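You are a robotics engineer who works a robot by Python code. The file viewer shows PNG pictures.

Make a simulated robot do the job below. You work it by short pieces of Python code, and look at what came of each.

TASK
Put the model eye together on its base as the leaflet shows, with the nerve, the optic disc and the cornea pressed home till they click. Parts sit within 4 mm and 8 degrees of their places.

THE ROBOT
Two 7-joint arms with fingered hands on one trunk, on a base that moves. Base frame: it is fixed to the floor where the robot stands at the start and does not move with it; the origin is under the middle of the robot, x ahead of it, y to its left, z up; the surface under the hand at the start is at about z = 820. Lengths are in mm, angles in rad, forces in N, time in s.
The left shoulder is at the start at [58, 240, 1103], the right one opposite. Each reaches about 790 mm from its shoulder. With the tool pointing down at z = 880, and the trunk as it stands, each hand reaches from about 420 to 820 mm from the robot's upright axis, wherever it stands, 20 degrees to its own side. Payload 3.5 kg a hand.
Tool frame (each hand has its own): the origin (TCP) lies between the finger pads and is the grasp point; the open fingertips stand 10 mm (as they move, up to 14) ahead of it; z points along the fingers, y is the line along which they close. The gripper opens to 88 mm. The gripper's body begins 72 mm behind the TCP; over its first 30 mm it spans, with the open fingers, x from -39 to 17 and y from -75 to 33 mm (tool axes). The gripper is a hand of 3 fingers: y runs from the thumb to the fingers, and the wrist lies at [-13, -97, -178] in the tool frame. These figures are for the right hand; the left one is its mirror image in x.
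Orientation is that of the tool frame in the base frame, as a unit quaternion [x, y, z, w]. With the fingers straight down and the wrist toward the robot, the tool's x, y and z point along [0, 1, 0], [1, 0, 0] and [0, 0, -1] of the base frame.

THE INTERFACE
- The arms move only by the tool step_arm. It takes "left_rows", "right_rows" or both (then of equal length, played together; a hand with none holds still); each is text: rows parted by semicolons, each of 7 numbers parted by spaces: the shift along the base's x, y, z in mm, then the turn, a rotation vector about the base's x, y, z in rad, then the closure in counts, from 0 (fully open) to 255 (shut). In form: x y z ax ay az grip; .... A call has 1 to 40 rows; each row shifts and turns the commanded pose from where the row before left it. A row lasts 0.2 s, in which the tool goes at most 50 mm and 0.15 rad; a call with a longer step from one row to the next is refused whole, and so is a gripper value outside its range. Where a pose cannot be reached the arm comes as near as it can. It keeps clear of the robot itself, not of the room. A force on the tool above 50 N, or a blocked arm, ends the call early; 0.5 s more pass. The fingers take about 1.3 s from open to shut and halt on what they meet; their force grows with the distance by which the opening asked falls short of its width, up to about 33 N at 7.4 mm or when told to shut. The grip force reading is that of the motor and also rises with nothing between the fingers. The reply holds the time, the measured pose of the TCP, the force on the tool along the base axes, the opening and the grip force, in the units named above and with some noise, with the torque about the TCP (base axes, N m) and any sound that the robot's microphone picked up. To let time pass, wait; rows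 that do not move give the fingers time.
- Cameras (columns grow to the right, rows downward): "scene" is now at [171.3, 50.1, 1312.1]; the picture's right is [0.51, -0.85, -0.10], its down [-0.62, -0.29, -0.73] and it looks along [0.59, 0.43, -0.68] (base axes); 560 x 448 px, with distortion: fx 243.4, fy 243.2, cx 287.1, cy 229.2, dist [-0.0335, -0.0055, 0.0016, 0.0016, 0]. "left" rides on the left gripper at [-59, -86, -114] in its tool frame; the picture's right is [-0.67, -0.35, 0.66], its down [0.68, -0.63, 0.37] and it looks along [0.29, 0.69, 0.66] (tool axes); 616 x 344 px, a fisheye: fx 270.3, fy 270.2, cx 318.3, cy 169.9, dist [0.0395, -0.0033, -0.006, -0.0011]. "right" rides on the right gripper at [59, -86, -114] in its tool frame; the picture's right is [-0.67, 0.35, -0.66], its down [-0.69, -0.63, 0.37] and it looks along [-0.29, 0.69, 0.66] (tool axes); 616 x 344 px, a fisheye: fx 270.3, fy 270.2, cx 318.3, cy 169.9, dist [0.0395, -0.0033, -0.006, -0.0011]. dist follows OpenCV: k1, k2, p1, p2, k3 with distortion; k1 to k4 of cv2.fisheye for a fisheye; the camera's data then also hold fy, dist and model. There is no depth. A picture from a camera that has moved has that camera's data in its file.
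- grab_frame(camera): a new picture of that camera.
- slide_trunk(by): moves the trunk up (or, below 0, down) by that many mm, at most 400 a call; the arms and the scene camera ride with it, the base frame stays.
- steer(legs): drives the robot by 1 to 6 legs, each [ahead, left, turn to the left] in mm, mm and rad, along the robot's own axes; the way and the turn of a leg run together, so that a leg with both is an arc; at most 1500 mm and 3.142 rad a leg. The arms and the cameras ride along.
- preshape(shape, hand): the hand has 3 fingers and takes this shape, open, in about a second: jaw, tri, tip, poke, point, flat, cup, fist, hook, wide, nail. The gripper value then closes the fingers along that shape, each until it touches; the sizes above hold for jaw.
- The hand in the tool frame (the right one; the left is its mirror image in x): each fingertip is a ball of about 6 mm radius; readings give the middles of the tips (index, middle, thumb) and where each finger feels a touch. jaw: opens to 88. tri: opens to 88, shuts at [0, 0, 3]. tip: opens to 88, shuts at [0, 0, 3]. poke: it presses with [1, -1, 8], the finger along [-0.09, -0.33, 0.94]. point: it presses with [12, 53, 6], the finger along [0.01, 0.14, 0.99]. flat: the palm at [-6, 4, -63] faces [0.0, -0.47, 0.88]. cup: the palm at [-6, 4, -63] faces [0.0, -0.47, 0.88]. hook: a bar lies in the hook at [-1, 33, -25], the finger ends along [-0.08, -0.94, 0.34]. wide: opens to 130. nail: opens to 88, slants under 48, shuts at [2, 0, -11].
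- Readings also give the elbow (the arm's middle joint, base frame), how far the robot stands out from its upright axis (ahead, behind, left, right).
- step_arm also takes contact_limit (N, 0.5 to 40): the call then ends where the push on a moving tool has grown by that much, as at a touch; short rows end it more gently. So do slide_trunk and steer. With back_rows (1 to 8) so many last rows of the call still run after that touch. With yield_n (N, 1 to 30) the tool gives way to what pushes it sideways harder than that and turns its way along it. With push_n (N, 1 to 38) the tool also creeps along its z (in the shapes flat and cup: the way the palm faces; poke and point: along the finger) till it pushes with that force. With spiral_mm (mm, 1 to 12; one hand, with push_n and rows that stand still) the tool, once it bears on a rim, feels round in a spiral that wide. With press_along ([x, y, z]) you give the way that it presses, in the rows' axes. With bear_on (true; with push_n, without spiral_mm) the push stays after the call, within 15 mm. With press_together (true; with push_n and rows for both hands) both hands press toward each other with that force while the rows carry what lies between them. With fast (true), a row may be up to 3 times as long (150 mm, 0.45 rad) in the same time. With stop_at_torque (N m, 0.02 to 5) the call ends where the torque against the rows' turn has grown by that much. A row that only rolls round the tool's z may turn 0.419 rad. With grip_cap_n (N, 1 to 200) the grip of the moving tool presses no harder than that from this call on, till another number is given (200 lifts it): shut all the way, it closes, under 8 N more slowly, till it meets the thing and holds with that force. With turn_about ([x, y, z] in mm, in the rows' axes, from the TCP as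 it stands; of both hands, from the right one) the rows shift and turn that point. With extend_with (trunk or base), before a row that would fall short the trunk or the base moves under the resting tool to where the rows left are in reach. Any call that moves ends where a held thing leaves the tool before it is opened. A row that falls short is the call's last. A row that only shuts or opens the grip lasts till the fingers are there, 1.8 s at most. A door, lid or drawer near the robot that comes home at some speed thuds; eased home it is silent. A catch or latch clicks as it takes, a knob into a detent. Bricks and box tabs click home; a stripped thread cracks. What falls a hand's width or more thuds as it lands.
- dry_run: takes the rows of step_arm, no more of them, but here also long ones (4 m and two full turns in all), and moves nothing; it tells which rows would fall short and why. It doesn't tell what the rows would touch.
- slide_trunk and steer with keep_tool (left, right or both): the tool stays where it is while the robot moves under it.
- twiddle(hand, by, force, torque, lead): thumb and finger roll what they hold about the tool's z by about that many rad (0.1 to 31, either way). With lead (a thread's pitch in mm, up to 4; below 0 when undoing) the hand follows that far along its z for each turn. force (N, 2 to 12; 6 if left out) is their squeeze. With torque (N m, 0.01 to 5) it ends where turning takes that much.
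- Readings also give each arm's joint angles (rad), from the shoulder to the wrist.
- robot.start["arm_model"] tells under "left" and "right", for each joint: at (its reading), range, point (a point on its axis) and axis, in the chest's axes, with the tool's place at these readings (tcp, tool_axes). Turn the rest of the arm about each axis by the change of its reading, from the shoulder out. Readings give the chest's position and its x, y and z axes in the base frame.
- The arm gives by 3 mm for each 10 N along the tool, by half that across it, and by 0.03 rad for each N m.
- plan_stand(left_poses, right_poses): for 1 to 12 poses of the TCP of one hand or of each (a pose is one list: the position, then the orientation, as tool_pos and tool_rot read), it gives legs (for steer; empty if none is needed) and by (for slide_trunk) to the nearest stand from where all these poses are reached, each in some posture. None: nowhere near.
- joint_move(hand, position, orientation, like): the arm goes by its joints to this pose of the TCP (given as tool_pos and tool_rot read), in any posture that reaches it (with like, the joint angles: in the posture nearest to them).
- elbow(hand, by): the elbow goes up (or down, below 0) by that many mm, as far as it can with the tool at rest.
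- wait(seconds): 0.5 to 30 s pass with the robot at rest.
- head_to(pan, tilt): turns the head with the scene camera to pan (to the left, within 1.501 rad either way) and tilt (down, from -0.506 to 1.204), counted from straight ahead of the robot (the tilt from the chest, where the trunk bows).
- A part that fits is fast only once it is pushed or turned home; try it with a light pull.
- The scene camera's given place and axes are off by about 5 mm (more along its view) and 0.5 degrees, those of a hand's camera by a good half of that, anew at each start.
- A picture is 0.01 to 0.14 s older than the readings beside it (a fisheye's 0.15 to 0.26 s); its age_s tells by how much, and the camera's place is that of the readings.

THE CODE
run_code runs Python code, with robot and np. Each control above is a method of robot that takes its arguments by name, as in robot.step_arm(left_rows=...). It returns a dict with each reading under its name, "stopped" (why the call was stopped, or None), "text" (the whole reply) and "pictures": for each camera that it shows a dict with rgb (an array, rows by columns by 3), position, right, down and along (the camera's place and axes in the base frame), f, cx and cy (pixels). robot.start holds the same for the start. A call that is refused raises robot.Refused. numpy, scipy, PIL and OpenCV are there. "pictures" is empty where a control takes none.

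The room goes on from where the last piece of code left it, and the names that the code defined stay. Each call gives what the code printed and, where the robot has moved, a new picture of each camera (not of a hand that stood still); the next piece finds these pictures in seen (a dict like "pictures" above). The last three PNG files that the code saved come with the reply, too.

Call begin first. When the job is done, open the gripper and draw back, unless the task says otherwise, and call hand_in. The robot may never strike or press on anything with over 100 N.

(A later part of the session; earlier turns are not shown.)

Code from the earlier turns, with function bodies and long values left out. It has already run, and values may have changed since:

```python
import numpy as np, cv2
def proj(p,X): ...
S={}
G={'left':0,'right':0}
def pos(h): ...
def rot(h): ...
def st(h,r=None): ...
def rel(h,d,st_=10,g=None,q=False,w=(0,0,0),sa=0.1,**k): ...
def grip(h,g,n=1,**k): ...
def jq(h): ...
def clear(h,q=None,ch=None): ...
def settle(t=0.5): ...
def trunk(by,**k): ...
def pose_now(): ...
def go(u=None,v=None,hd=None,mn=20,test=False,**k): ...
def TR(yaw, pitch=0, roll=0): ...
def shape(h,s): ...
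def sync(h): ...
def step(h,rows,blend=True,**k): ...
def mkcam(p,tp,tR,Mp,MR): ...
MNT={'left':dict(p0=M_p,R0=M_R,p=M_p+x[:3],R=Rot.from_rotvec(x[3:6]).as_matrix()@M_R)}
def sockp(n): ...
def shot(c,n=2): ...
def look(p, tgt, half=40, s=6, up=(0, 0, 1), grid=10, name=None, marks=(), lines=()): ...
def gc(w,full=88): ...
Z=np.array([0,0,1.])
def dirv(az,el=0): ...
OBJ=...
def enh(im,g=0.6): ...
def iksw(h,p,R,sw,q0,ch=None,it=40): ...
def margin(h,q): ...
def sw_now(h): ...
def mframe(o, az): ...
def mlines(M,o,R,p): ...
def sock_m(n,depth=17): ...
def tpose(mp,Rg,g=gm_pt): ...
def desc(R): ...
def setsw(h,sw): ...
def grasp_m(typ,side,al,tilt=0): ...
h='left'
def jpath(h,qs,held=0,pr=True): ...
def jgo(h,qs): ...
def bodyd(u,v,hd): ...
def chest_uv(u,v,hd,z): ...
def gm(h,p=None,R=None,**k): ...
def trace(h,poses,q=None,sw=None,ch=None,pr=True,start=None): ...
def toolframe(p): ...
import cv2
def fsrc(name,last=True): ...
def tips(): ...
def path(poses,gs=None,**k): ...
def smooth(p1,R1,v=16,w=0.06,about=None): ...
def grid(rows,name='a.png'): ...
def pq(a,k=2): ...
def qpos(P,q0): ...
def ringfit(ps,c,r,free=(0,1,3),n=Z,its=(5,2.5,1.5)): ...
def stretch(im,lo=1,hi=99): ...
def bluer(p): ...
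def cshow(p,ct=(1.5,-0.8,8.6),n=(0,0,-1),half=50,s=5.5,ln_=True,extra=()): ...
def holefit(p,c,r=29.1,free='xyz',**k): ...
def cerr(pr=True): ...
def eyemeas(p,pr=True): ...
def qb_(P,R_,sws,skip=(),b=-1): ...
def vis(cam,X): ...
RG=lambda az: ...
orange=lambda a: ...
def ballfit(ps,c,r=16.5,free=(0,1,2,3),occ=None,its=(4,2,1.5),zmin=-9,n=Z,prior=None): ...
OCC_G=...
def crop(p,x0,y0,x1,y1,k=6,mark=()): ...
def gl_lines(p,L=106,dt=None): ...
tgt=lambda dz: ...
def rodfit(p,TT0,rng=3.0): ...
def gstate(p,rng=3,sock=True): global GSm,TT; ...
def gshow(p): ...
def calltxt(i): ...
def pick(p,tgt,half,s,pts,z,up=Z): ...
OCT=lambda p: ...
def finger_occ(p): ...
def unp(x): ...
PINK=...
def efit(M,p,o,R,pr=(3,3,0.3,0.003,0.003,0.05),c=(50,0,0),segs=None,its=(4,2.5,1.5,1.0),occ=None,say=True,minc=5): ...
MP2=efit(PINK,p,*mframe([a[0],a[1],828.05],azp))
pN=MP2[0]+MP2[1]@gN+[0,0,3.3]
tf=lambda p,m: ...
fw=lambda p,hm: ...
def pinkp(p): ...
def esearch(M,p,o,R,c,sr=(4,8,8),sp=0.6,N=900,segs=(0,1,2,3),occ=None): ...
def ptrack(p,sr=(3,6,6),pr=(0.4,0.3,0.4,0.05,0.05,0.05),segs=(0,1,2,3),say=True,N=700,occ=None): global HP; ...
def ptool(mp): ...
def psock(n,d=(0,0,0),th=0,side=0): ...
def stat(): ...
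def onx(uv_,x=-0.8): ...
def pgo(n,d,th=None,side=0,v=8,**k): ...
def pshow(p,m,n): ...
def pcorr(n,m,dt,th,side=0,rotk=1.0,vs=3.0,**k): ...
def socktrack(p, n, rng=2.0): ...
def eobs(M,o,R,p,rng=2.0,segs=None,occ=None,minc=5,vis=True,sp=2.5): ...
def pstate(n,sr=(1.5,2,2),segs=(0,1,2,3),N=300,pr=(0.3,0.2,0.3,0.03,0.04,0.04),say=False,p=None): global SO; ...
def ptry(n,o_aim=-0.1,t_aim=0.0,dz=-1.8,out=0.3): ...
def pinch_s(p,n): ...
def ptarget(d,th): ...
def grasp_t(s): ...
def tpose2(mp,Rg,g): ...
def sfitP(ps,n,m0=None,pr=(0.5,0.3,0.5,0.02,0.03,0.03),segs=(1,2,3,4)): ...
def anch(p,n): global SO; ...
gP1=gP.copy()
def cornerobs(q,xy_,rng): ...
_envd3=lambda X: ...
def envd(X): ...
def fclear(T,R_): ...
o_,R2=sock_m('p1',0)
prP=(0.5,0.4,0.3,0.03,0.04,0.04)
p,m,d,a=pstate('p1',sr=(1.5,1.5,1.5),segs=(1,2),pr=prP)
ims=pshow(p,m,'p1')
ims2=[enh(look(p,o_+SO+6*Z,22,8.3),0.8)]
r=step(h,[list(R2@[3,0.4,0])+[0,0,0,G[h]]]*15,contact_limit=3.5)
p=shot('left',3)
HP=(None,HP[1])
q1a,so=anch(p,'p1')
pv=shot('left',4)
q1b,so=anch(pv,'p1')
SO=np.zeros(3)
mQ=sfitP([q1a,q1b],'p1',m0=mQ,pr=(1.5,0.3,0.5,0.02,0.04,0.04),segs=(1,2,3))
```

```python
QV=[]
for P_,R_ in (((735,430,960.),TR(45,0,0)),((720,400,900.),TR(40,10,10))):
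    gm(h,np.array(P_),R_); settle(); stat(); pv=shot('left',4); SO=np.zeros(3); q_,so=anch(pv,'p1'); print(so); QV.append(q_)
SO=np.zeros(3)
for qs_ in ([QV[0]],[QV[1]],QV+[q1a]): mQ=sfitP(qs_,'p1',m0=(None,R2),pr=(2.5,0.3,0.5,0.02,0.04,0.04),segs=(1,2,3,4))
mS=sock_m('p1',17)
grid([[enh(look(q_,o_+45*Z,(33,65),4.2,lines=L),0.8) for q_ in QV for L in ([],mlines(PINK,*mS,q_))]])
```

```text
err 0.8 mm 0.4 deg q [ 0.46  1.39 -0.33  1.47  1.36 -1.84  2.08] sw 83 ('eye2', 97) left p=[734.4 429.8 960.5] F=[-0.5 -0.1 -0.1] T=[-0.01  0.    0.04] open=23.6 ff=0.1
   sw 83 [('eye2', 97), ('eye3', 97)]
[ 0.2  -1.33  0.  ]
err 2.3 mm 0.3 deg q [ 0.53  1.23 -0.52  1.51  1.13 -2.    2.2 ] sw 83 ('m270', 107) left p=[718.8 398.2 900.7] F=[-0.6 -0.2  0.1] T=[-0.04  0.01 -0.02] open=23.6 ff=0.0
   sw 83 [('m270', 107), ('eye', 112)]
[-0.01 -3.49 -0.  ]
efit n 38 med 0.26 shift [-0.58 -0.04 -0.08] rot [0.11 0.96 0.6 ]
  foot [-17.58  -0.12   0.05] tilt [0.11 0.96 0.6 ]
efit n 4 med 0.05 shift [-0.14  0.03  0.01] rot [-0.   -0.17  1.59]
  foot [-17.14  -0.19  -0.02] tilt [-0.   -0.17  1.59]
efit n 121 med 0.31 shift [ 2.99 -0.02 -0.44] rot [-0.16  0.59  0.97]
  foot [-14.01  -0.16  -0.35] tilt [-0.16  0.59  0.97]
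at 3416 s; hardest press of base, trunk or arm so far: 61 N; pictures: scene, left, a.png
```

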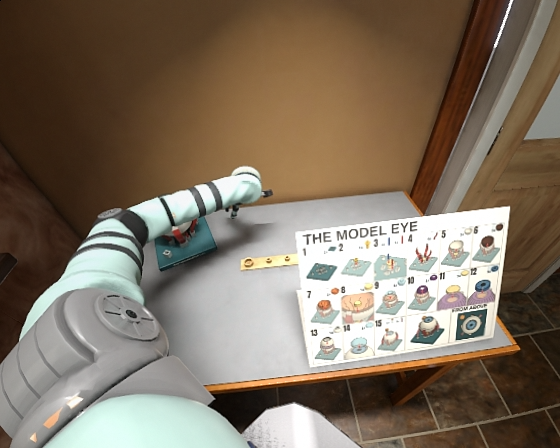

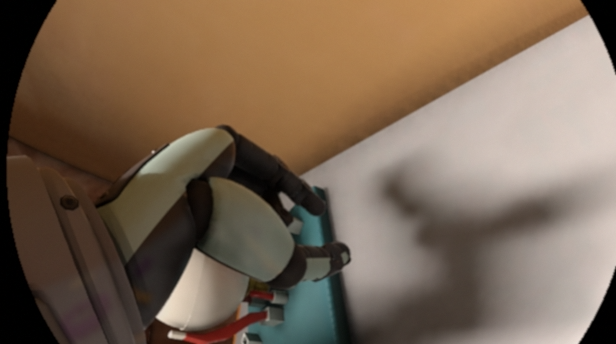

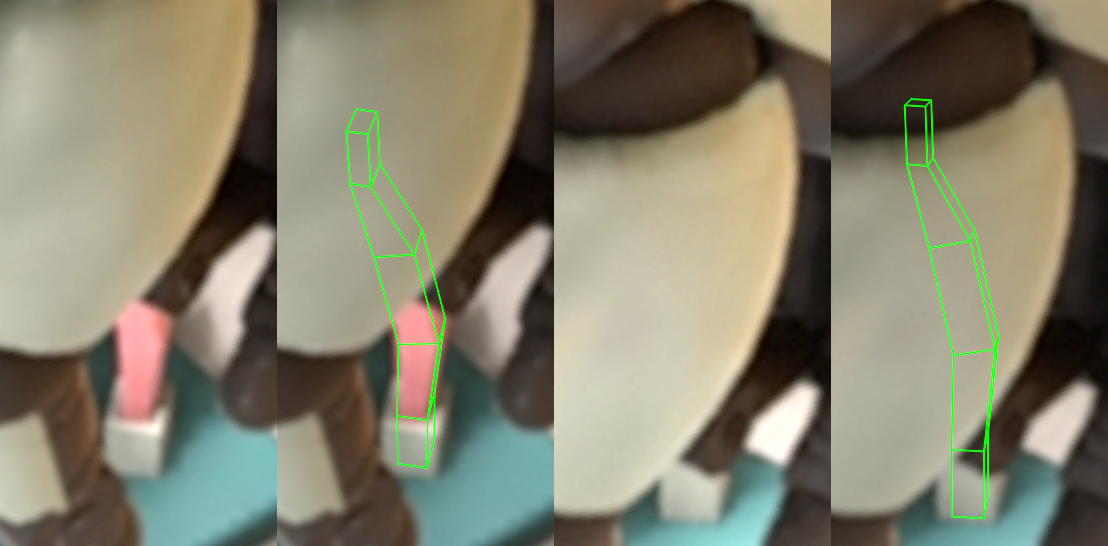

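```python
def viewok(P_,R_,X):
    q=mkcam(pv,np.array(P_,float),R_,MNT[h]['p'],MNT[h]['R']); U=proj(q,np.array(X)); 
    ok=all(cv2.pointPolygonTest(OCC_G,tuple(map(float,u_)),True)<-10 and 8<u_[1]<336 and np.hypot(u_[0]-318,u_[1]-170)<280 for u_ in U)
    v=np.mean(X,0)-q['position']; return ok,np.linalg.norm(v),np.degrees(np.arcsin(-v[2]/np.linalg.norm(v))),np.degrees(np.arctan2(v[1],v[0]))
Xs=[mS[0]+mS[1]@np.array(g_) for g_ in ((102,-12,0),(60,0,0),(17,0,0))]
ch=(np.array(S['chest position']),np.array(S['chest axes']).T); c_=[]
for x_ in (690,730,770):
  for y_ in (400,440,480):
    for z_ in (900,950,1000):
      for az in (40,60,80):
        for pit in (0,20,35):
          for rol in (0,20,35):
            R_=TR(az,pit,rol); ok,dist,el,azv=viewok((x_,y_,z_),R_,Xs)
            if ok and el<48 and dist<270: c_.append((dist+3*el,(x_,y_,z_),(az,pit,rol),int(dist),int(el),int(azv)))
c_.sort(); print(len(c_)); k=0
for cc in c_[:150]:
    q,e=iksw(h,np.array(cc[1],float),TR(*cc[2]),80,jq(h),ch)
    if e<0.01 and margin(h,q).min()>0.25 and min(clear(h,q,ch).values())>35: print(cc,q.round(2)); k+=1
    if k>5: break
```

```text
145
(np.float64(252.5972125744387), (730, 480, 950), (60, 35, 35), 214, 12, 103) [ 0.91  0.95 -0.77  0.72  1.03 -2.52  2.4 ]
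(np.float64(254.94633230041967), (730, 480, 950), (40, 35, 35), 217, 12, 88) [ 0.6   1.1  -0.58  1.25  0.81 -2.39  2.22]
(np.float64(276.3545723273263), (730, 480, 950), (60, 35, 20), 221, 18, 96) [ 0.7   1.1  -0.63  1.14  1.04 -2.52  2.56]
(np.float64(277.56320690399605), (730, 480, 950), (60, 20, 35), 219, 19, 103) [ 0.94  1.03 -0.76  0.74  1.19 -2.43  2.21]
(np.float64(279.7350487920379), (730, 480, 950), (40, 20, 35), 222, 19, 89) [ 0.65  1.16 -0.56  1.23  1.02 -2.3   2.02]
(np.float64(283.14935696957514), (690, 480, 950), (40, 35, 20), 230, 17, 71) [ 0.26  1.19 -0.33  1.68  0.8  -2.34  2.34]
at 3416 s; hardest press of base, trunk or arm so far: 61 N; pictures: none, as the robot has not moved
```

```python
gm(h,np.array([725,420,960.]),TR(40,15,20)); gm(h,np.array([735,470,960.]),TR(40,20,35),st_=10); settle(); stat(); pv=shot('left',5); SO=np.zeros(3); q_,so=anch(pv,'p1'); print(so); SO=np.zeros(3)
mQ=sfitP([q_],'p1',m0=(None,R2),pr=(2.5,0.3,0.5,0.02,0.04,0.01),segs=(1,2,3,4)); QV=[q_]
grid([[enh(look(q_,o_+45*Z,(60,65),4.5,lines=L),0.8) for L in ([],mlines(PINK,*mS,q_))]])
```

```text
err 3.2 mm 0.6 deg q [ 0.63  1.25 -0.52  1.47  1.23 -2.29  2.2 ] sw 81 ('m270', 127) left p=[722.3 421.5 960.7] F=[-0.1 -0.6  0.2] T=[ 0.01  0.   -0.02] open=23.6 ff=0.1
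err 1.3 mm 0.3 deg q [ 0.71  1.19 -0.63  1.24  1.1  -2.33  2.06] sw 83 ('m270', 96) left p=[736.2 470.3 959.6] F=[-0.2  0.  -0.3] T=[-0.02 -0.02  0.  ] open=23.6 ff=0.0
   sw 83 [('m270', 97), ('eye2', 102)]
[ 1.07 -0.44  0.  ]
efit n 102 med 0.19 shift [-0.64 -0.46 -0.25] rot [-1.09 -1.56 -0.22]
  foot [-17.63  -0.43  -0.47] tilt [-1.09 -1.56 -0.22]
at 3420 s; hardest press of base, trunk or arm so far: 61 N; pictures: scene, left, a.png
```

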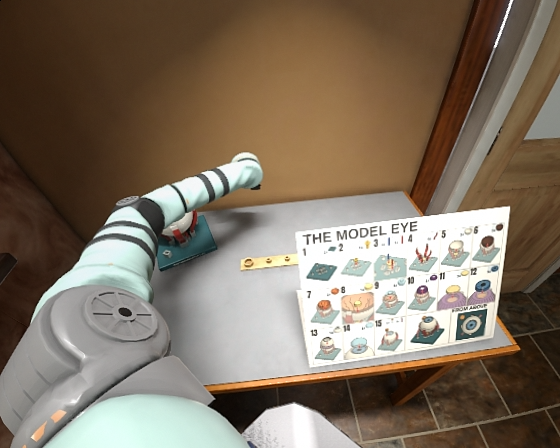

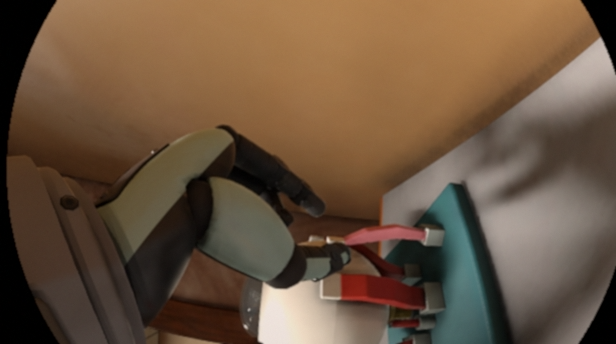

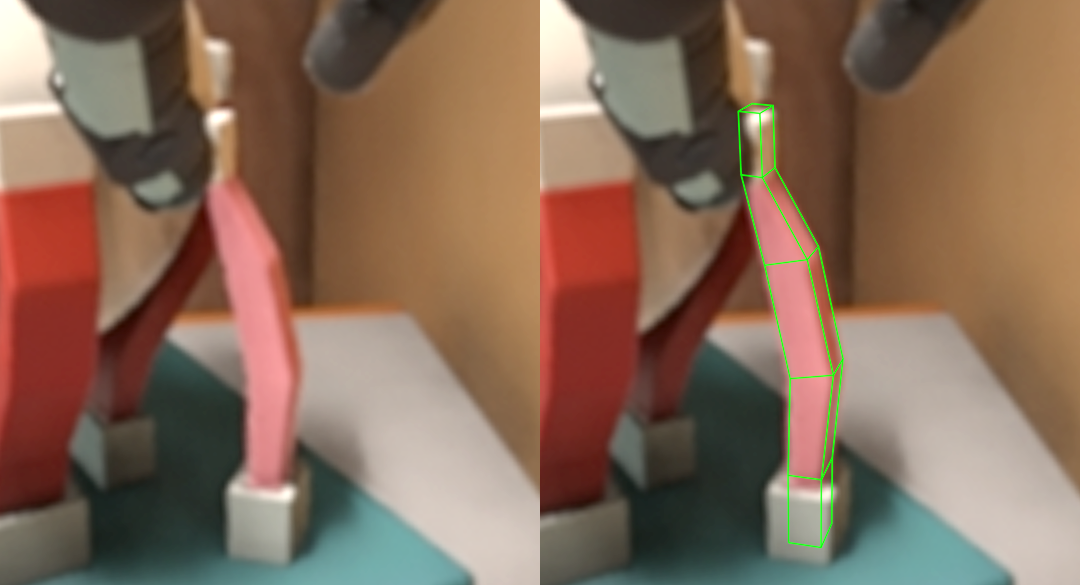

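```python
gm(h,np.array([700,400,1000.]),TR(30,10,15)); gm(h,np.array([640,330,1080.]),TR(0)); stat()
trunk(1290-S['chest position'][2]); sync(h); stat(); shape(h,'jaw'); grip(h,gc(30),grip_cap_n=200); print(pos(h),jq(h))
ch=chest_uv(50,60,-60,1290)
qg,e=iksw(h,pN,TR(-109.4),128,[0.96,1.09,-1.75,1.12,-0.4,0.63,1.19],ch); print(qg,e,margin(h,qg).min(),{k:v for k,v in clear(h,qg,ch).items() if v<120})
for P_,az in (((625,-20,950),-109),((630,60,1060),-109),((600,200,1100),-109),((540,300,1000),-100),((500,330,835),-90)):
    q_,e=iksw(h,np.array(P_,float),TR(az),128,qg,ch); print(P_,q_.round(2),'%.3f'%e,margin(h,q_).min().round(2),{k:v for k,v in clear(h,q_,ch).items() if v<100})
```

```text
err 0.5 mm 0.2 deg q [ 0.53  1.42 -0.41  1.73  1.36 -2.17  2.11] sw 85 ('eye2', 154) left p=[ 699.9  400.4 1000.2] F=[-0.7  0.3 -0.8] T=[-0.01  0.    0.01] open=23.6 ff=0.1
err 0.4 mm 0.3 deg q [ 0.1   1.67  0.17  1.98  1.66 -1.65  1.58] sw 89 ('leaf', 150) left p=[ 639.9  329.7 1079.8] F=[ 1.  -0.1  0.4] T=[-0.03  0.02  0.  ] open=23.6 ff=0.1
   sw 89 [('leaf', 150), ('ledge', 163)]
trunk None [-11.1, 191.6, 1293.0] [0.0189, -0.0122, 0.9997] [-366.0, 88.0]
   sw 96 [('bwall', 227), ('leaf', 227)]
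jaw 77.9 [[-4.1, 47.1, 3.0], [9.7, 43.2, 4.1], [0.2, -49.1, 1.2]]
left p=[ 640.5  329.9 1179. ] F=[-0.7 -1.   0.2] T=[-0.03  0.01  0.  ] open=26.6 ff=0.0
[ 640.5  329.9 1179. ] [ 0.47  1.74 -0.35  1.93  1.64 -1.5   1.57]
[ 0.94  1.1  -1.71  1.12 -0.46  0.63  1.22] 0.0018707736904614932 0.855779560169625 {'leaf': 82, 'easel': 95, 'table': 79, 'rack': 98}
(625, -20, 950) [ 1.18  1.42 -1.81  1.46 -0.59  0.68  1.42] 0.000 0.76 {}
(630, 60, 1060) [ 1.79  1.75 -2.34  1.65 -0.65  0.9   1.35] 0.001 0.23 {}
(600, 200, 1100) [ 1.06  2.18 -1.64  1.79 -0.72  1.16  1.09] 0.000 0.38 {}
(540, 300, 1000) [ 1.63  2.42 -2.45  1.81 -0.86  1.02  0.98] 0.000 0.12 {}
(500, 330, 835) [-0.91  1.2  -0.01  1.56 -0.85  0.74  0.99] 0.000 0.25 {'table': 83, 'eye': 97, 'm180': 85, 'eye2': 99}
at 3430 s; hardest press of base, trunk or arm so far: 61 N; pictures: scene, right, left
```

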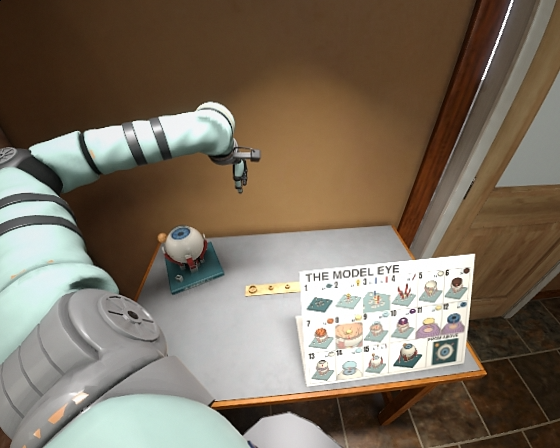

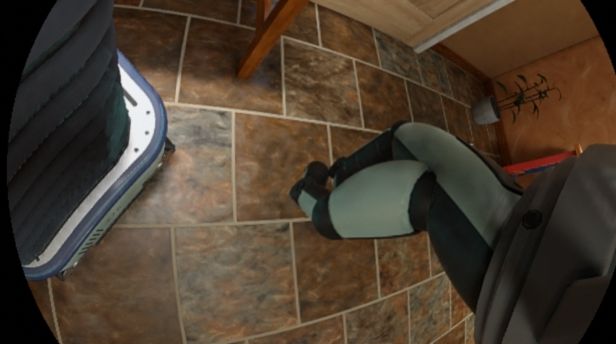

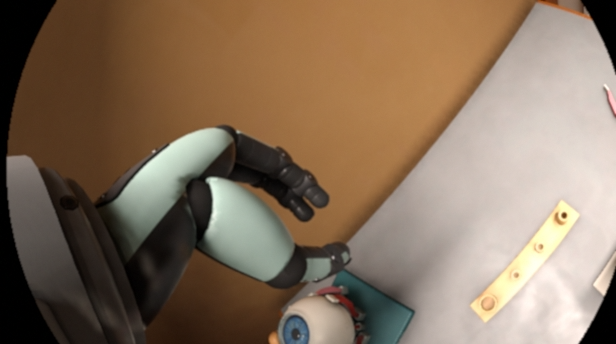

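```python
ch=(np.array(S['chest position']),np.array(S['chest axes']).T)
qt,e=iksw(h,np.array([640,230,1140.]),TR(-93),115,[1.2,1.7,-1.5,1.6,-0.9,1.0,1.3],ch); print(qt,e,margin(h,qt).min())
q1_=qpos([660,270,1190],[0.9,1.65,-0.9,1.75,0.9,-0.7,1.5]); q2_=qpos([670,240,1200],[1.1,1.6,-1.2,1.6,0.0,0.2,1.4]); print(q1_,q2_)
w=jpath(h,[q1_,q2_,qt]); print(w)
```

```text
[ 1.58  1.51 -1.79  1.38 -0.91  1.14  1.65] 0.00016580193025462166 0.7753466711804258
[ 0.82  1.87 -0.96  2.05  0.9  -0.7   1.5 ] [ 1.03  1.84 -1.26  1.8   0.    0.2   1.4 ]
  to [ 660.04  269.98 1189.99] y az -24 z az -27 el -66 dev 14 zmin 1184 {'ledge': 493, 'lwall': 719, 'bwall': 202, 'door': 599, 'leaf': 264, 'easel': 345, 'table': 364, 'eye': 280, 'm270': 285, 'm0': 348, 'm90': 357, 'm180': 296, 'rack': 353, 'gland': 369, 'eye2': 269, 'eye3': 266, 'eye4': 268, 'pk1': 323, 'floor': 1184, 'tleg': 557, 'corb': 552} ('leaf', 182) m 0.46
  to [ 670.03  239.98 1199.99] y az -69 z az -42 el -55 dev 18 zmin 1190 {'ledge': 556, 'lwall': 782, 'bwall': 193, 'door': 563, 'leaf': 264, 'easel': 341, 'table': 369, 'eye': 323, 'm270': 324, 'm0': 392, 'm90': 409, 'm180': 343, 'rack': 353, 'gland': 420, 'eye2': 315, 'eye3': 315, 'eye4': 318, 'pk1': 362, 'floor': 1189, 'tleg': 604, 'corb': 614} ('leaf', 182) m 0.71
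  to [ 639.98  230.02 1140.03] y az -93 z az -21 el -90 dev 24 zmin 1140 {'ledge': 576, 'lwall': 813, 'bwall': 204, 'door': 548, 'leaf': 216, 'easel': 283, 'table': 320, 'eye': 323, 'm270': 324, 'm0': 403, 'm90': 417, 'm180': 341, 'rack': 291, 'gland': 434, 'eye2': 319, 'eye3': 323, 'eye4': 331, 'pk1': 367, 'floor': 1140, 'tleg': 586, 'corb': 626} ('bwall', 154) m 0.78
('bwall', 154)
at 3430 s; hardest press of base, trunk or arm so far: 61 N; pictures: none, as the robot has not moved
```

```python
jgo(h,[q1_,q2_,qt]); stat(); print(fsrc('path_clear'))
go(hd=-60,test=True)
```

```text
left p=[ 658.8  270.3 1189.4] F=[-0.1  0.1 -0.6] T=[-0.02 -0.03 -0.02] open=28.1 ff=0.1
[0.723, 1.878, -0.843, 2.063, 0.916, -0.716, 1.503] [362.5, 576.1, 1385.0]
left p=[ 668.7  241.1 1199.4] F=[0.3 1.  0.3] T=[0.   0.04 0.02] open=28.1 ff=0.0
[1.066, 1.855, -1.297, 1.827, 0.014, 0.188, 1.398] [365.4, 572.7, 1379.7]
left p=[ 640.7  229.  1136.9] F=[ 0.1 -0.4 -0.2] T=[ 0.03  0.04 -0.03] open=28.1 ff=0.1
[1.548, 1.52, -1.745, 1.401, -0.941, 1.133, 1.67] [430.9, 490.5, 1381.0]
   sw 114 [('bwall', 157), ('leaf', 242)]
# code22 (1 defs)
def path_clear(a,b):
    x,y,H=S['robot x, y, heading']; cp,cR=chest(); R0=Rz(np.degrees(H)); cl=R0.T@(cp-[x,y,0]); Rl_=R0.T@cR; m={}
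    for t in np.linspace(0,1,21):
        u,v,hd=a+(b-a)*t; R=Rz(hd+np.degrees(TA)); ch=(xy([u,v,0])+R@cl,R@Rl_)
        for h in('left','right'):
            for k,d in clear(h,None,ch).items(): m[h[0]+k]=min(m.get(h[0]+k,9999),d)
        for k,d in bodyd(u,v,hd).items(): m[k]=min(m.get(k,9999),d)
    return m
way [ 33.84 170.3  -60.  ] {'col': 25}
at 3435 s; hardest press of base, trunk or arm so far: 61 N; pictures: scene, left
```

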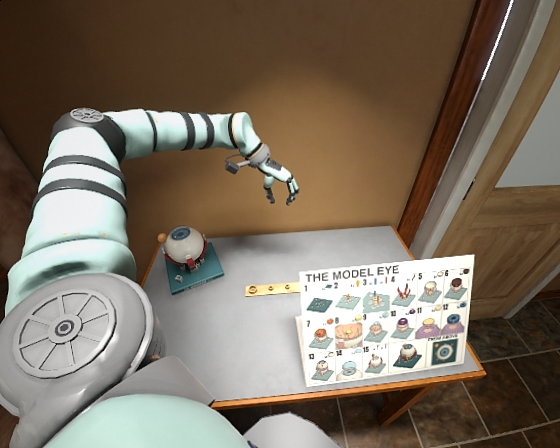

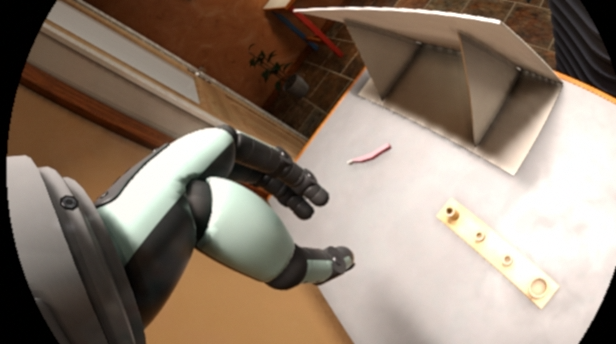

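```python
go(hd=-60,mn=15); go(u=44,v=62,mn=15); sync(h); stat(); print(pos(h),desc(rot(h)),bodyd(*pose_now()))
ch=(np.array(S['chest position']),np.array(S['chest axes']).T)
p=shot('left',3); MP2b=efit(PINK,p,*MP2,its=(5,3,2,1.2),segs=[0,1,2,3]); print(MP2b[0])
for sw in (115,122,130): trace(h,[(pN+[10,10,120],TR(-109.4)),(pN,TR(-109.4))],sw=sw)
grid([[look(p,MP2[0]+MP2[1]@[50,0,0],(68,45),6,lines=mlines(PINK,*MP2b,p))]])
```

```text
way [ 33.84 170.3  -60.  ] {'col': 25}
at [ 38.66 164.88 -60.05]
way [ 44.    62.   -60.05] {'col': 29}
at [ 42.99  63.05 -59.87]
   sw 114 [('bwall', 152), ('leaf', 199)]
[ 656.   -53.1 1137.9] y az -109 z az 81 el -90 {'col': 29, 'legs': 212, 'wall': 509}
efit n 77 med 0.42 shift [ 1.09 -1.51  0.03] rot [ 0.14 -0.02 -1.06]
[587.07 -40.05 828.06]
    [ 0.95  1.35 -1.43  1.39 -0.94  0.79  1.62] (0.89, 3) ('leaf', 109) e 0.000
    [ 0.79  1.05 -1.42  1.05 -0.82  0.73  1.38] (0.89, 3) ('leaf', 64) e 0.000
    [ 1.09  1.35 -1.65  1.39 -0.75  0.73  1.52] (0.62, 3) ('leaf', 109) e 0.000
    [ 0.87  1.06 -1.58  1.05 -0.63  0.7   1.29] (0.62, 3) ('leaf', 71) e 0.000
    [ 1.25  1.33 -1.9   1.39 -0.52  0.69  1.39] (0.34, 3) ('leaf', 109) e 0.000
    [ 0.96  1.05 -1.76  1.05 -0.4   0.67  1.17] (0.34, 3) ('table', 79) e 0.000
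at 3439 s; hardest press of base, trunk or arm so far: 61 N; pictures: scene, right, left, a.png
```

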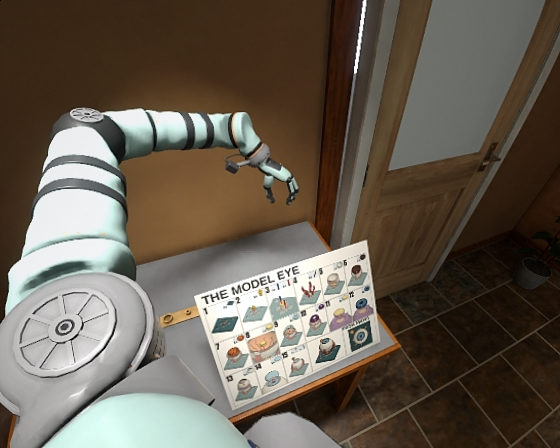

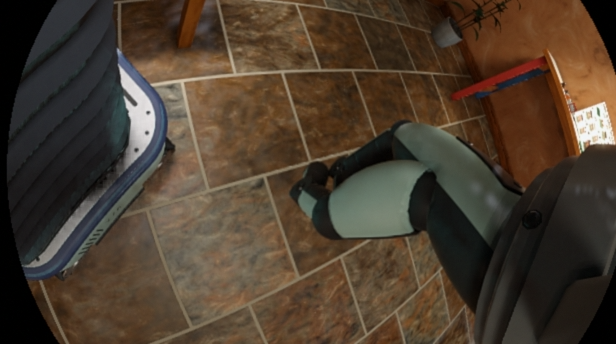

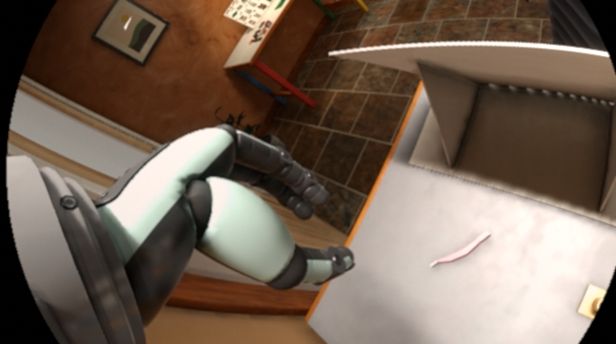

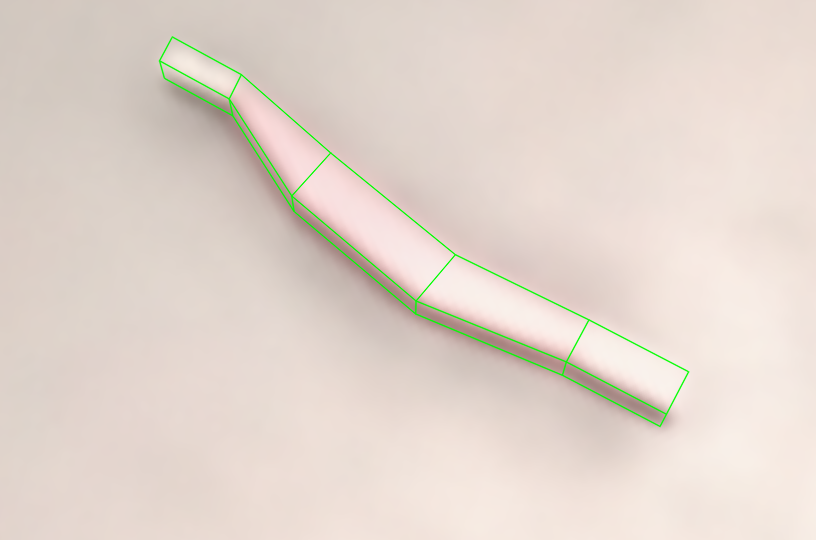

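```python
MP2=MP2b; gN=np.array([31,0.7,0.]); PJ2=np.array([2.0,0,3.0]); azm=np.degrees(np.arctan2(MP2[1][1,0],MP2[1][0,0])); RN2=TR(azm+1.2-90); tN2=MP2[0]+MP2[1]@gN-RN2@PJ2
setsw(h,120); sync(h)
gm(h,tN2+[10,10,120],RN2); stat(); gm(h,tN2+[0,0,25],RN2,st_=15); stat(); settle()
p=shot('left',3); MP2=efit(PINK,p,*MP2,pr=(2,2,0.5,0.003,0.003,0.02),its=(3,2,1.2),segs=[0,1,2,3],occ=OCC_G); T0,Rt=toolframe(p); print(Rt.T@(MP2[0]+MP2[1]@gN-T0))
grid([[look(p,MP2[0]+MP2[1]@[50,0,0],(68,45),6,lines=mlines(PINK,*MP2,p))]])
```

```text
elbow 17 None sw 118 [ 1.66  1.51 -1.91  1.4  -0.85  1.1   1.63] ('bwall', 153)
err 0.8 mm 0.2 deg q [ 1.22  1.33 -1.84  1.38 -0.58  0.74  1.37] sw 128 ('leaf', 112) left p=[624.5 -41.3 951.7] F=[ 0.7 -1.6 -0.1] T=[-0.01  0.   -0.03] open=28.1 ff=0.0
   sw 128 [('leaf', 112), ('easel', 147)]
err 1.6 mm 0.2 deg q [ 1.    1.11 -1.74  1.13 -0.5   0.7   1.22] sw 128 ('leaf', 97) left p=[613.2 -51.5 857.5] F=[-0.2 -0.1  0.2] T=[-0.01 -0.03  0.04] open=28.1 ff=0.0
   sw 128 [('leaf', 97), ('easel', 108)]
efit n 63 med 0.19 shift [-0.93  1.69 -0.05] rot [-0.04  0.01  0.71]
[ 0.01 -2.47 29.81]
at 3446 s; hardest press of base, trunk or arm so far: 61 N; pictures: scene, left, a.png
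```

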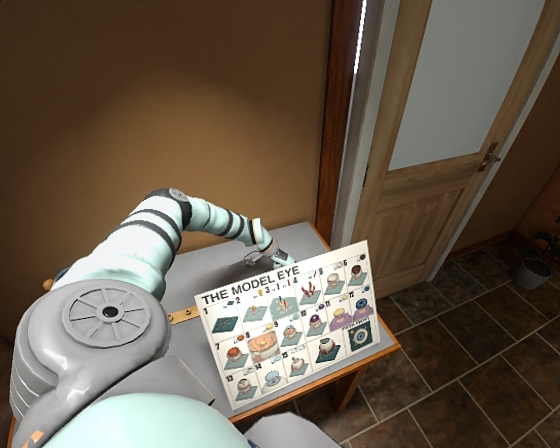

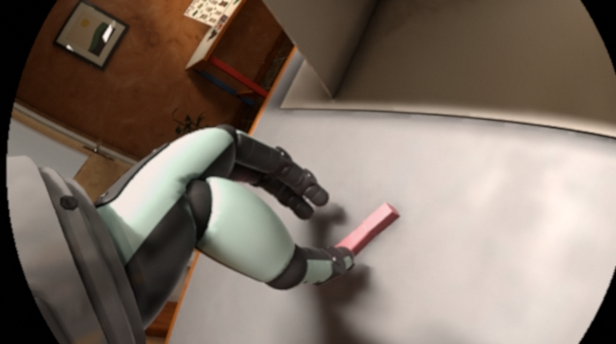

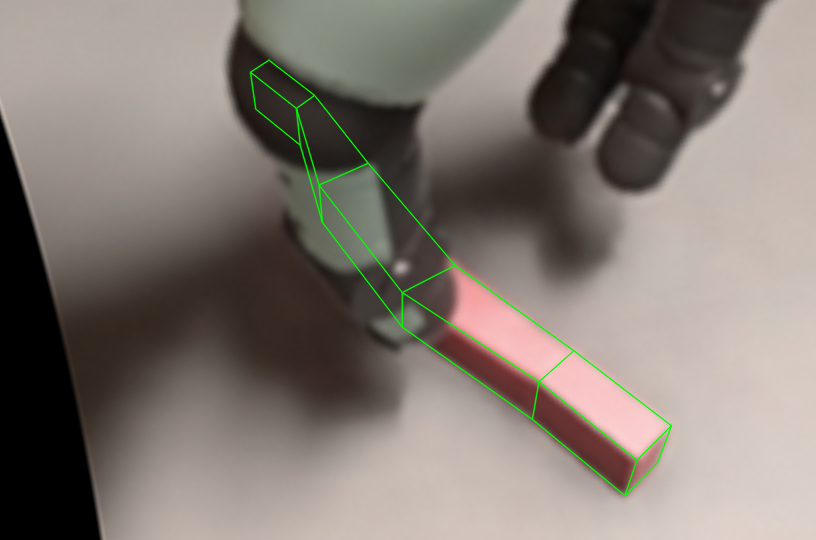

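```python
d=MP2[0]+MP2[1]@gN-(T0+Rt@PJ2); rel(h,d+[0,0,4.5],st_=5); settle(); t0_=str(S['left_touch'])
for i in range(7):
    step(h,[[0,0,-1.0,0,0,0,G[h]]]); settle(); print((tips())[:,2],S['left_touch'],S['left_mean force'])
    if (str(S['left_touch'])!=t0_ and any(t is not None for t in S['left_touch'])) or S['left_mean force'][2]>1.0: break
step(h,[[0,0,0.6,0,0,0,G[h]]]); grip(h,gc(16)); grip(h,255,n=2,grip_cap_n=4); grip(h,255,n=2,grip_cap_n=7); settle(); print(S['left_touch'],S['left_fingertips'],S['left_opening'])
r=step(h,[[0,0,2.5,0,0,0,255]]*6); r=step(h,[[8,0,0,0,0,0,255],[-8,0,0,0,0,0,255],[0,8,0,0,0,0,255],[0,-8,0,0,0,0,255],[0,0,8,0,0,0,255],[0,0,-8,0,0,0,255]]); settle(1.5); print(S['left_touch'],S['left_fingertips'],S['left_opening'])
p=shot('left',3); gP=gN.copy(); PP=np.array([2.0,-0.5,3.0]); RgP=MP2[1].T@RN2; HP=(None,RgP.T); m=ptrack(p,sr=(3,3,3),segs=(0,1,2,3),pr=(1.5,0.7,0.7,0.03,0.03,0.03),occ=OCC_G)
grid([[look(p,m[0]+m[1]@[40,0,0],(68,45),6,lines=mlines(PINK,*m,p))]])
```

```text
left p=[612.7 -49.8 833.5] F=[ 0.5 -0.4 -0.3] T=[ 0.02 -0.05  0.01] open=28.1 ff=0.0
[828.4  829.58 830.41] [[-1.8, 4.7, 4.6], [14.5, 8.7, -28.4], [-0.6, -7.0, 3.6]] [0.01, 0.13, 0.1]
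[828.58 829.79 830.62] [[-1.8, 4.7, 4.6], [14.5, 8.7, -28.4], [-0.6, -7.0, 3.6]] [0.33, -0.12, -0.1]
[826.58 827.79 828.62] [[-1.8, 4.7, 4.6], [14.5, 8.7, -28.4], [-0.6, -7.0, 3.6]] [0.0, 0.05, 0.03]
[825.78 826.99 827.82] [[-1.8, 4.7, 4.6], [14.5, 8.7, -28.4], [-0.6, -7.0, 3.6]] [-0.45, -0.31, 0.25]
[825.48 826.69 827.52] [[-8.3, 22.6, 10.1], None, [-3.1, -24.9, 10.4]] [0.18, -0.51, 3.41]
left p=[613.2 -49.  830.3] F=[ 0.1 -0.5  0.9] T=[ 0.01 -0.02  0.02] open=19.8 ff=21.2
left p=[613.9 -50.5 828.4] F=[1.2 1.4 0. ] T=[-0.03  0.02 -0.02] open=12.7 ff=3.4
left p=[613.6 -50.6 828.7] F=[ 0.1 -0.6  0.3] T=[-0.02  0.01  0.  ] open=9.1 ff=7.3
[[-4.9, 3.3, 3.9], [11.1, 3.8, 3.3], [0.5, -5.5, 1.9]] [[-4.5, 6.8, 3.4], [9.8, 9.5, 3.1], [0.7, -10.1, 2.3]] 9.2
[[-5.1, 3.6, 3.1], [9.6, 3.2, 3.0], [0.0, -6.1, 1.8]] [[-4.5, 6.8, 3.4], [9.8, 9.5, 3.1], [0.7, -10.1, 2.3]] 9.1
  track sc 1.08 n 55 med 0.12 rot vs grasp [ 2.01  0.61 -4.56] pinch [30.49  0.99 -0.72] foot [-28.45  -2.17   2.02]
at 3462 s; hardest press of base, trunk or arm so far: 61 N; pictures: scene, left, a.png
```

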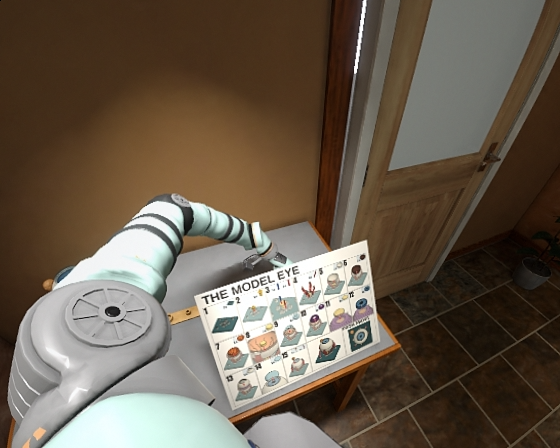

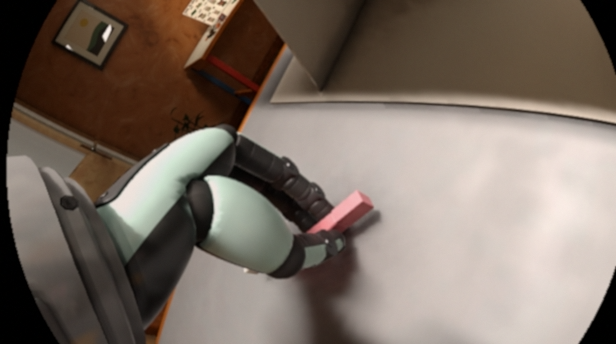

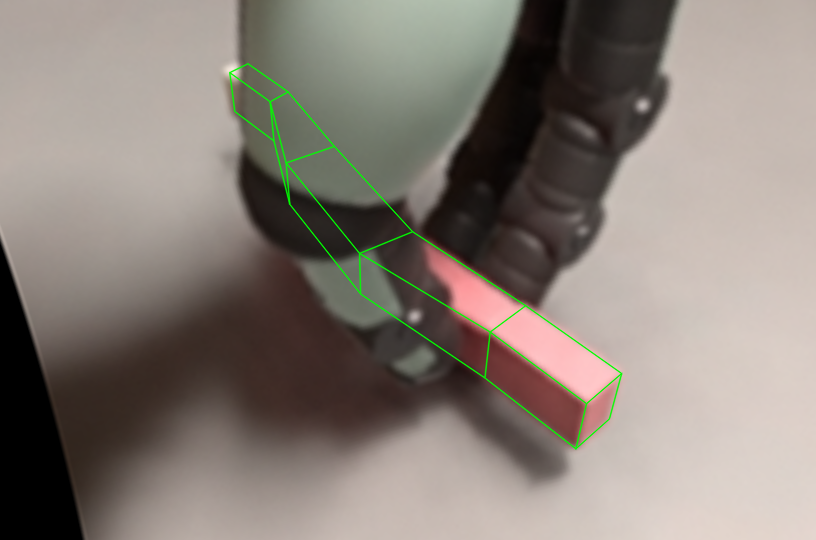

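```python
sync(h); path(smooth([635,-45,950],rot(h),v=12)); stat()
if sw_now(h)>120: setsw(h,114)
sync(h); path(smooth([660,-50,1100],rot(h),v=12)); stat(); print(S['left_opening'])
if sw_now(h)>120: setsw(h,114)
go(u=32,v=172,mn=15); go(hd=-30,mn=15); sync(h); stat(); print(pos(h),desc(rot(h)),S['left_opening'],S['left_touch'])
ch=(np.array(S['chest position']),np.array(S['chest axes']).T)
for cz in (1290,1200):
  ch=chest_uv(*pose_now(),cz)
  for foot,hd_ in (((400,300),10),((430,330),0),((380,280),15)):
    ML=mframe([*foot,828.05],hd_); T_,R_=ptool(ML); print(cz,foot,hd_,desc(R_)); pq(qb_(T_,R_,(70,90,110,125),skip=('table',),b=1),1); pq(qb_(*tpose(ML,grasp_m(-1,1,50),gP1),(60,80),skip=('table',)),1)
```

```text
left p=[634.3 -46.1 950.5] F=[-0.2  0.4  0.3] T=[-0.04 -0.01 -0.01] open=9.1 ff=6.8
[ 1.2   1.3  -1.81  1.29 -0.6   0.8   1.35]
   sw 127 [('leaf', 123), ('easel', 158)]
elbow -30 None sw 117 [ 1.02  1.31 -1.52  1.3  -0.86  0.86  1.48] ('leaf', 124)
left p=[ 661.6  -48.3 1100.6] F=[-0.9 -0.8  0.3] T=[-0.03  0.03  0.  ] open=7.7 ff=6.8
[ 1.31  1.47 -1.51  1.33 -1.01  1.18  1.57]
   sw 110 [('bwall', 141), ('leaf', 181)]
7.7
way [ 32.   172.   -59.87] {'col': 29}
at [ 33.16 175.57 -60.22]
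way [ 33.16 175.57 -30.  ] {'col': 24}
at [ 34.95 170.23 -29.45]
   sw 110 [('eye4', 186), ('bwall', 187)]
[ 609.   388.9 1099.5] y az -82 z az -131 el -90 8.8 [[-4.2, 3.9, 3.1], [8.9, 4.5, 3.2], [-1.1, -5.1, 2.4]]
1290 (400, 300) 10 y az -75 z az -65 el -88
    [(75, 90, '[ 0.21  1.09 -0.81  1.76 -1.97  0.59  2.4 ]', 0.61, ('ledge', 75))]
    []
1290 (430, 330) 0 y az -85 z az -75 el -88
    [(80, 90, '[ 0.27  1.08 -0.77  1.57 -1.63  0.78  1.82]', 0.94, ('ledge', 85))]
    []
1290 (380, 280) 15 y az -70 z az -60 el -88
    [(61, 70, '[ 0.    0.88 -0.52  1.85 -2.34  0.83  2.47]', 0.53, ('ledge', 61))]
    []
1200 (400, 300) 10 y az -75 z az -65 el -88
    [(41, 70, '[-0.03  0.99 -0.23  2.08 -2.23  1.1   2.32]', 0.43, ('ledge', 41))]
    [(26, 60, '[ 0.64  0.74 -0.4   0.86  2.59 -2.12 -0.12]', 0.27, ('eye', 26))]
1200 (430, 330) 0 y az -85 z az -75 el -88
    [(76, 110, '[ 0.53  1.47 -1.03  1.92 -1.37  0.55  2.02]', 0.59, ('ledge', 82))]
    []
1200 (380, 280) 15 y az -70 z az -60 el -88
    [(39, 70, '[-0.05  0.99 -0.3   2.18 -2.4   1.05  2.58]', 0.33, ('ledge', 39))]
    [(38, 60, '[ 0.5   0.77 -0.35  1.1   2.52 -1.94 -0.07]', 0.35, ('m180', 38))]
at 3475 s; hardest press of base, trunk or arm so far: 61 N; pictures: scene, right, left
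```

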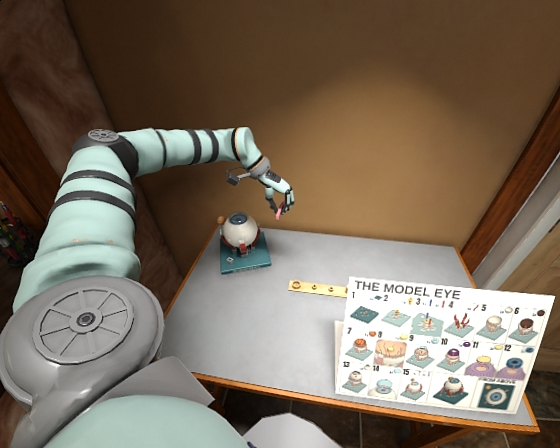

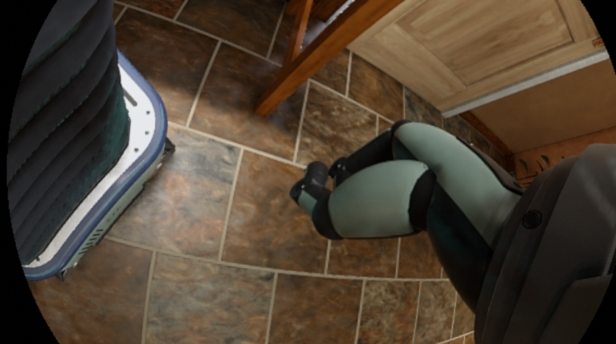

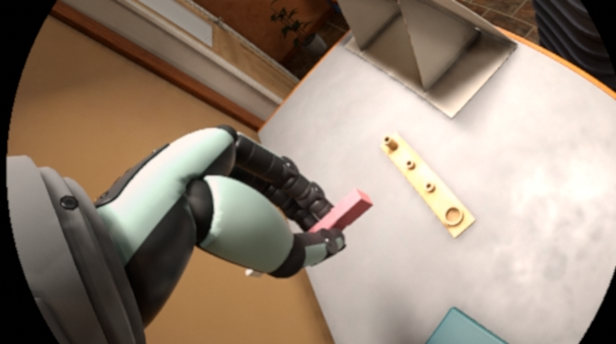

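```python
for foot,hd_ in (((340,230),10),((360,240),5),((360,240),-5),((375,225),0)):
    ML=mframe([*foot,828.05],hd_); T_,R_=ptool(ML); print(foot,hd_,desc(R_))
    ch=chest_uv(*pose_now(),1290); pq(qb_(T_,R_,(70,90,110),skip=('table',),b=1),1)
    for cz in (1272,1200):
        ch=chest_uv(35,172,-23,cz); print('    pinch',cz,end=''); pq(qb_(*tpose(ML,grasp_m(-1,1,50),gP1),(55,70),skip=('table',)),1)
```

```text
(340, 230) 10 y az -75 z az -65 el -88
    [(38, 70, '[ 0.11  0.89 -0.75  1.94 -2.52  0.79  2.7 ]', 0.3, ('ledge', 78))]
    pinch 1272    [(58, 55, '[ 0.77  0.39 -0.61  0.5   2.41 -1.9  -0.4 ]', 0.45, ('rack', 105))]
    pinch 1200    [(57, 55, '[ 0.64  0.61 -0.53  1.14  2.42 -1.88 -0.03]', 0.44, ('rack', 105))]
(360, 240) 5 y az -80 z az -70 el -88
    [(70, 70, '[ 0.14  0.88 -0.69  1.85 -2.32  0.84  2.43]', 0.55, ('ledge', 83))]
    pinch 1272    []
    pinch 1200    [(48, 55, '[ 0.76  0.56 -0.56  0.92  2.49 -2.02 -0.08]', 0.37, ('rack', 90))]
(360, 240) -5 y az -90 z az -80 el -88
    [(80, 70, '[ 0.19  0.87 -0.7   1.79 -2.16  0.92  2.14]', 0.7, ('leaf', 88))]
    pinch 1272    []
    pinch 1200    [(40, 55, '[ 0.89  0.46 -0.64  0.73  2.55 -2.19 -0.12]', 0.31, ('rack', 59))]
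(375, 225) 0 y az -85 z az -75 el -88
    [(79, 70, '[ 0.25  0.85 -0.74  1.77 -2.21  0.86  2.3 ]', 0.65, ('leaf', 79))]
    pinch 1272    []
    pinch 1200    [(42, 55, '[ 0.92  0.44 -0.63  0.65  2.53 -2.12 -0.16]', 0.33, ('rack', 57))]
at 3475 s; hardest press of base, trunk or arm so far: 61 N; pictures: none, as the robot has not moved
```

```python
settle(); p=shot('left',2); m=ptrack(p,sr=(2,2,2),segs=(0,1),pr=(1.5,0.7,0.7,0.01,0.01,0.03),occ=OCC_G)
ML=mframe([352,238,828.05],5); TL_,RL_=ptool(ML); RL_=TR(np.degrees(np.arctan2(RL_[1,1],RL_[0,1]))); print(TL_,desc(RL_))
setsw(h,90); sync(h)
Wl=[(np.array([490,310,1030.]),RL_),(TL_+[15,15,80],RL_),(TL_+[0,0,10],RL_)]; trace(h,Wl)
for w in Wl:
    sync(h); path(smooth(*w,v=12)); stat()
settle(); f0=np.array(S['left_mean force'])
for i in range(14):
    step(h,[[0,0,-1.2,0,0,0,255]]); settle(); f=np.array(S['left_mean force']); print(pos(h),f)
    if f[2]>1.0: break
```

```text
track sc 1.51 n 55 med 0.12 rot vs grasp [ 2.69  2.08 -3.58] pinch [30.74  1.28 -0.65] foot [-28.72  -1.35   1.33]
[380.5  241.28 830.36] y az -81 z az 0 el -90
elbow -58 None sw 91 [ 0.91  1.39 -0.87  1.32 -1.42  1.4   1.67] ('bwall', 187)
    [ 0.54  1.39 -0.69  1.91 -1.67  1.01  2.26] (0.61, 4) ('ledge', 149) e 0.001
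    [ 0.44  1.2  -0.97  2.05 -2.19  0.73  2.75] (0.25, 7) ('leaf', 92) e 0.001
    [ 0.45  1.06 -1.13  1.9  -2.32  0.59  2.85] (0.16, 7) ('leaf', 84) e 0.001
left p=[ 489.2  309.4 1031.5] F=[-0.3 -0.2 -0.8] T=[-0.02  0.02  0.  ] open=8.7 ff=7.5
[ 0.67  1.47 -0.87  1.93 -1.55  0.91  2.27]
   sw 98 [('leaf', 156), ('ledge', 174)]
left p=[394.6 255.4 909.8] F=[-0.2  0.2 -0.4] T=[ 0.01 -0.01 -0.02] open=8.7 ff=6.6
[ 0.41  1.2  -0.95  2.08 -2.22  0.74  2.77]
   sw 90 [('leaf', 92), ('ledge', 105)]
left p=[382.2 243.1 840.9] F=[-0.6 -0.3 -0.2] T=[0. 0. 0.] open=8.7 ff=6.8
[ 0.31  1.01 -0.95  1.92 -2.34  0.72  2.7 ]
   sw 83 [('leaf', 84), ('table', 90)]
[381.6 242.2 840. ] [0.32 0.02 0.32]
[380.2 242.6 838.6] [-0.27  0.24 -0.19]
[381.7 242.6 837.2] [-0.09  0.05 -0.5 ]
[381.7 242.6 837.2] [ 0.04 -0.02 -0.24]
[380.1 242.7 835.1] [ 0.1   0.19 -0.15]
[380.8 242.1 833.7] [ 0.07 -0.25  0.13]
[380.7 242.1 832.2] [0.01 0.35 0.03]
[379.9 241.9 832.2] [-0.31  0.21 -0.08]
[380.4 242.5 830.9] [ 0.12 -0.1   0.7 ]
[380.7 241.2 829.4] [-0.18  0.19  3.15]
at 3498 s; hardest press of base, trunk or arm so far: 61 N; pictures: scene, left
```

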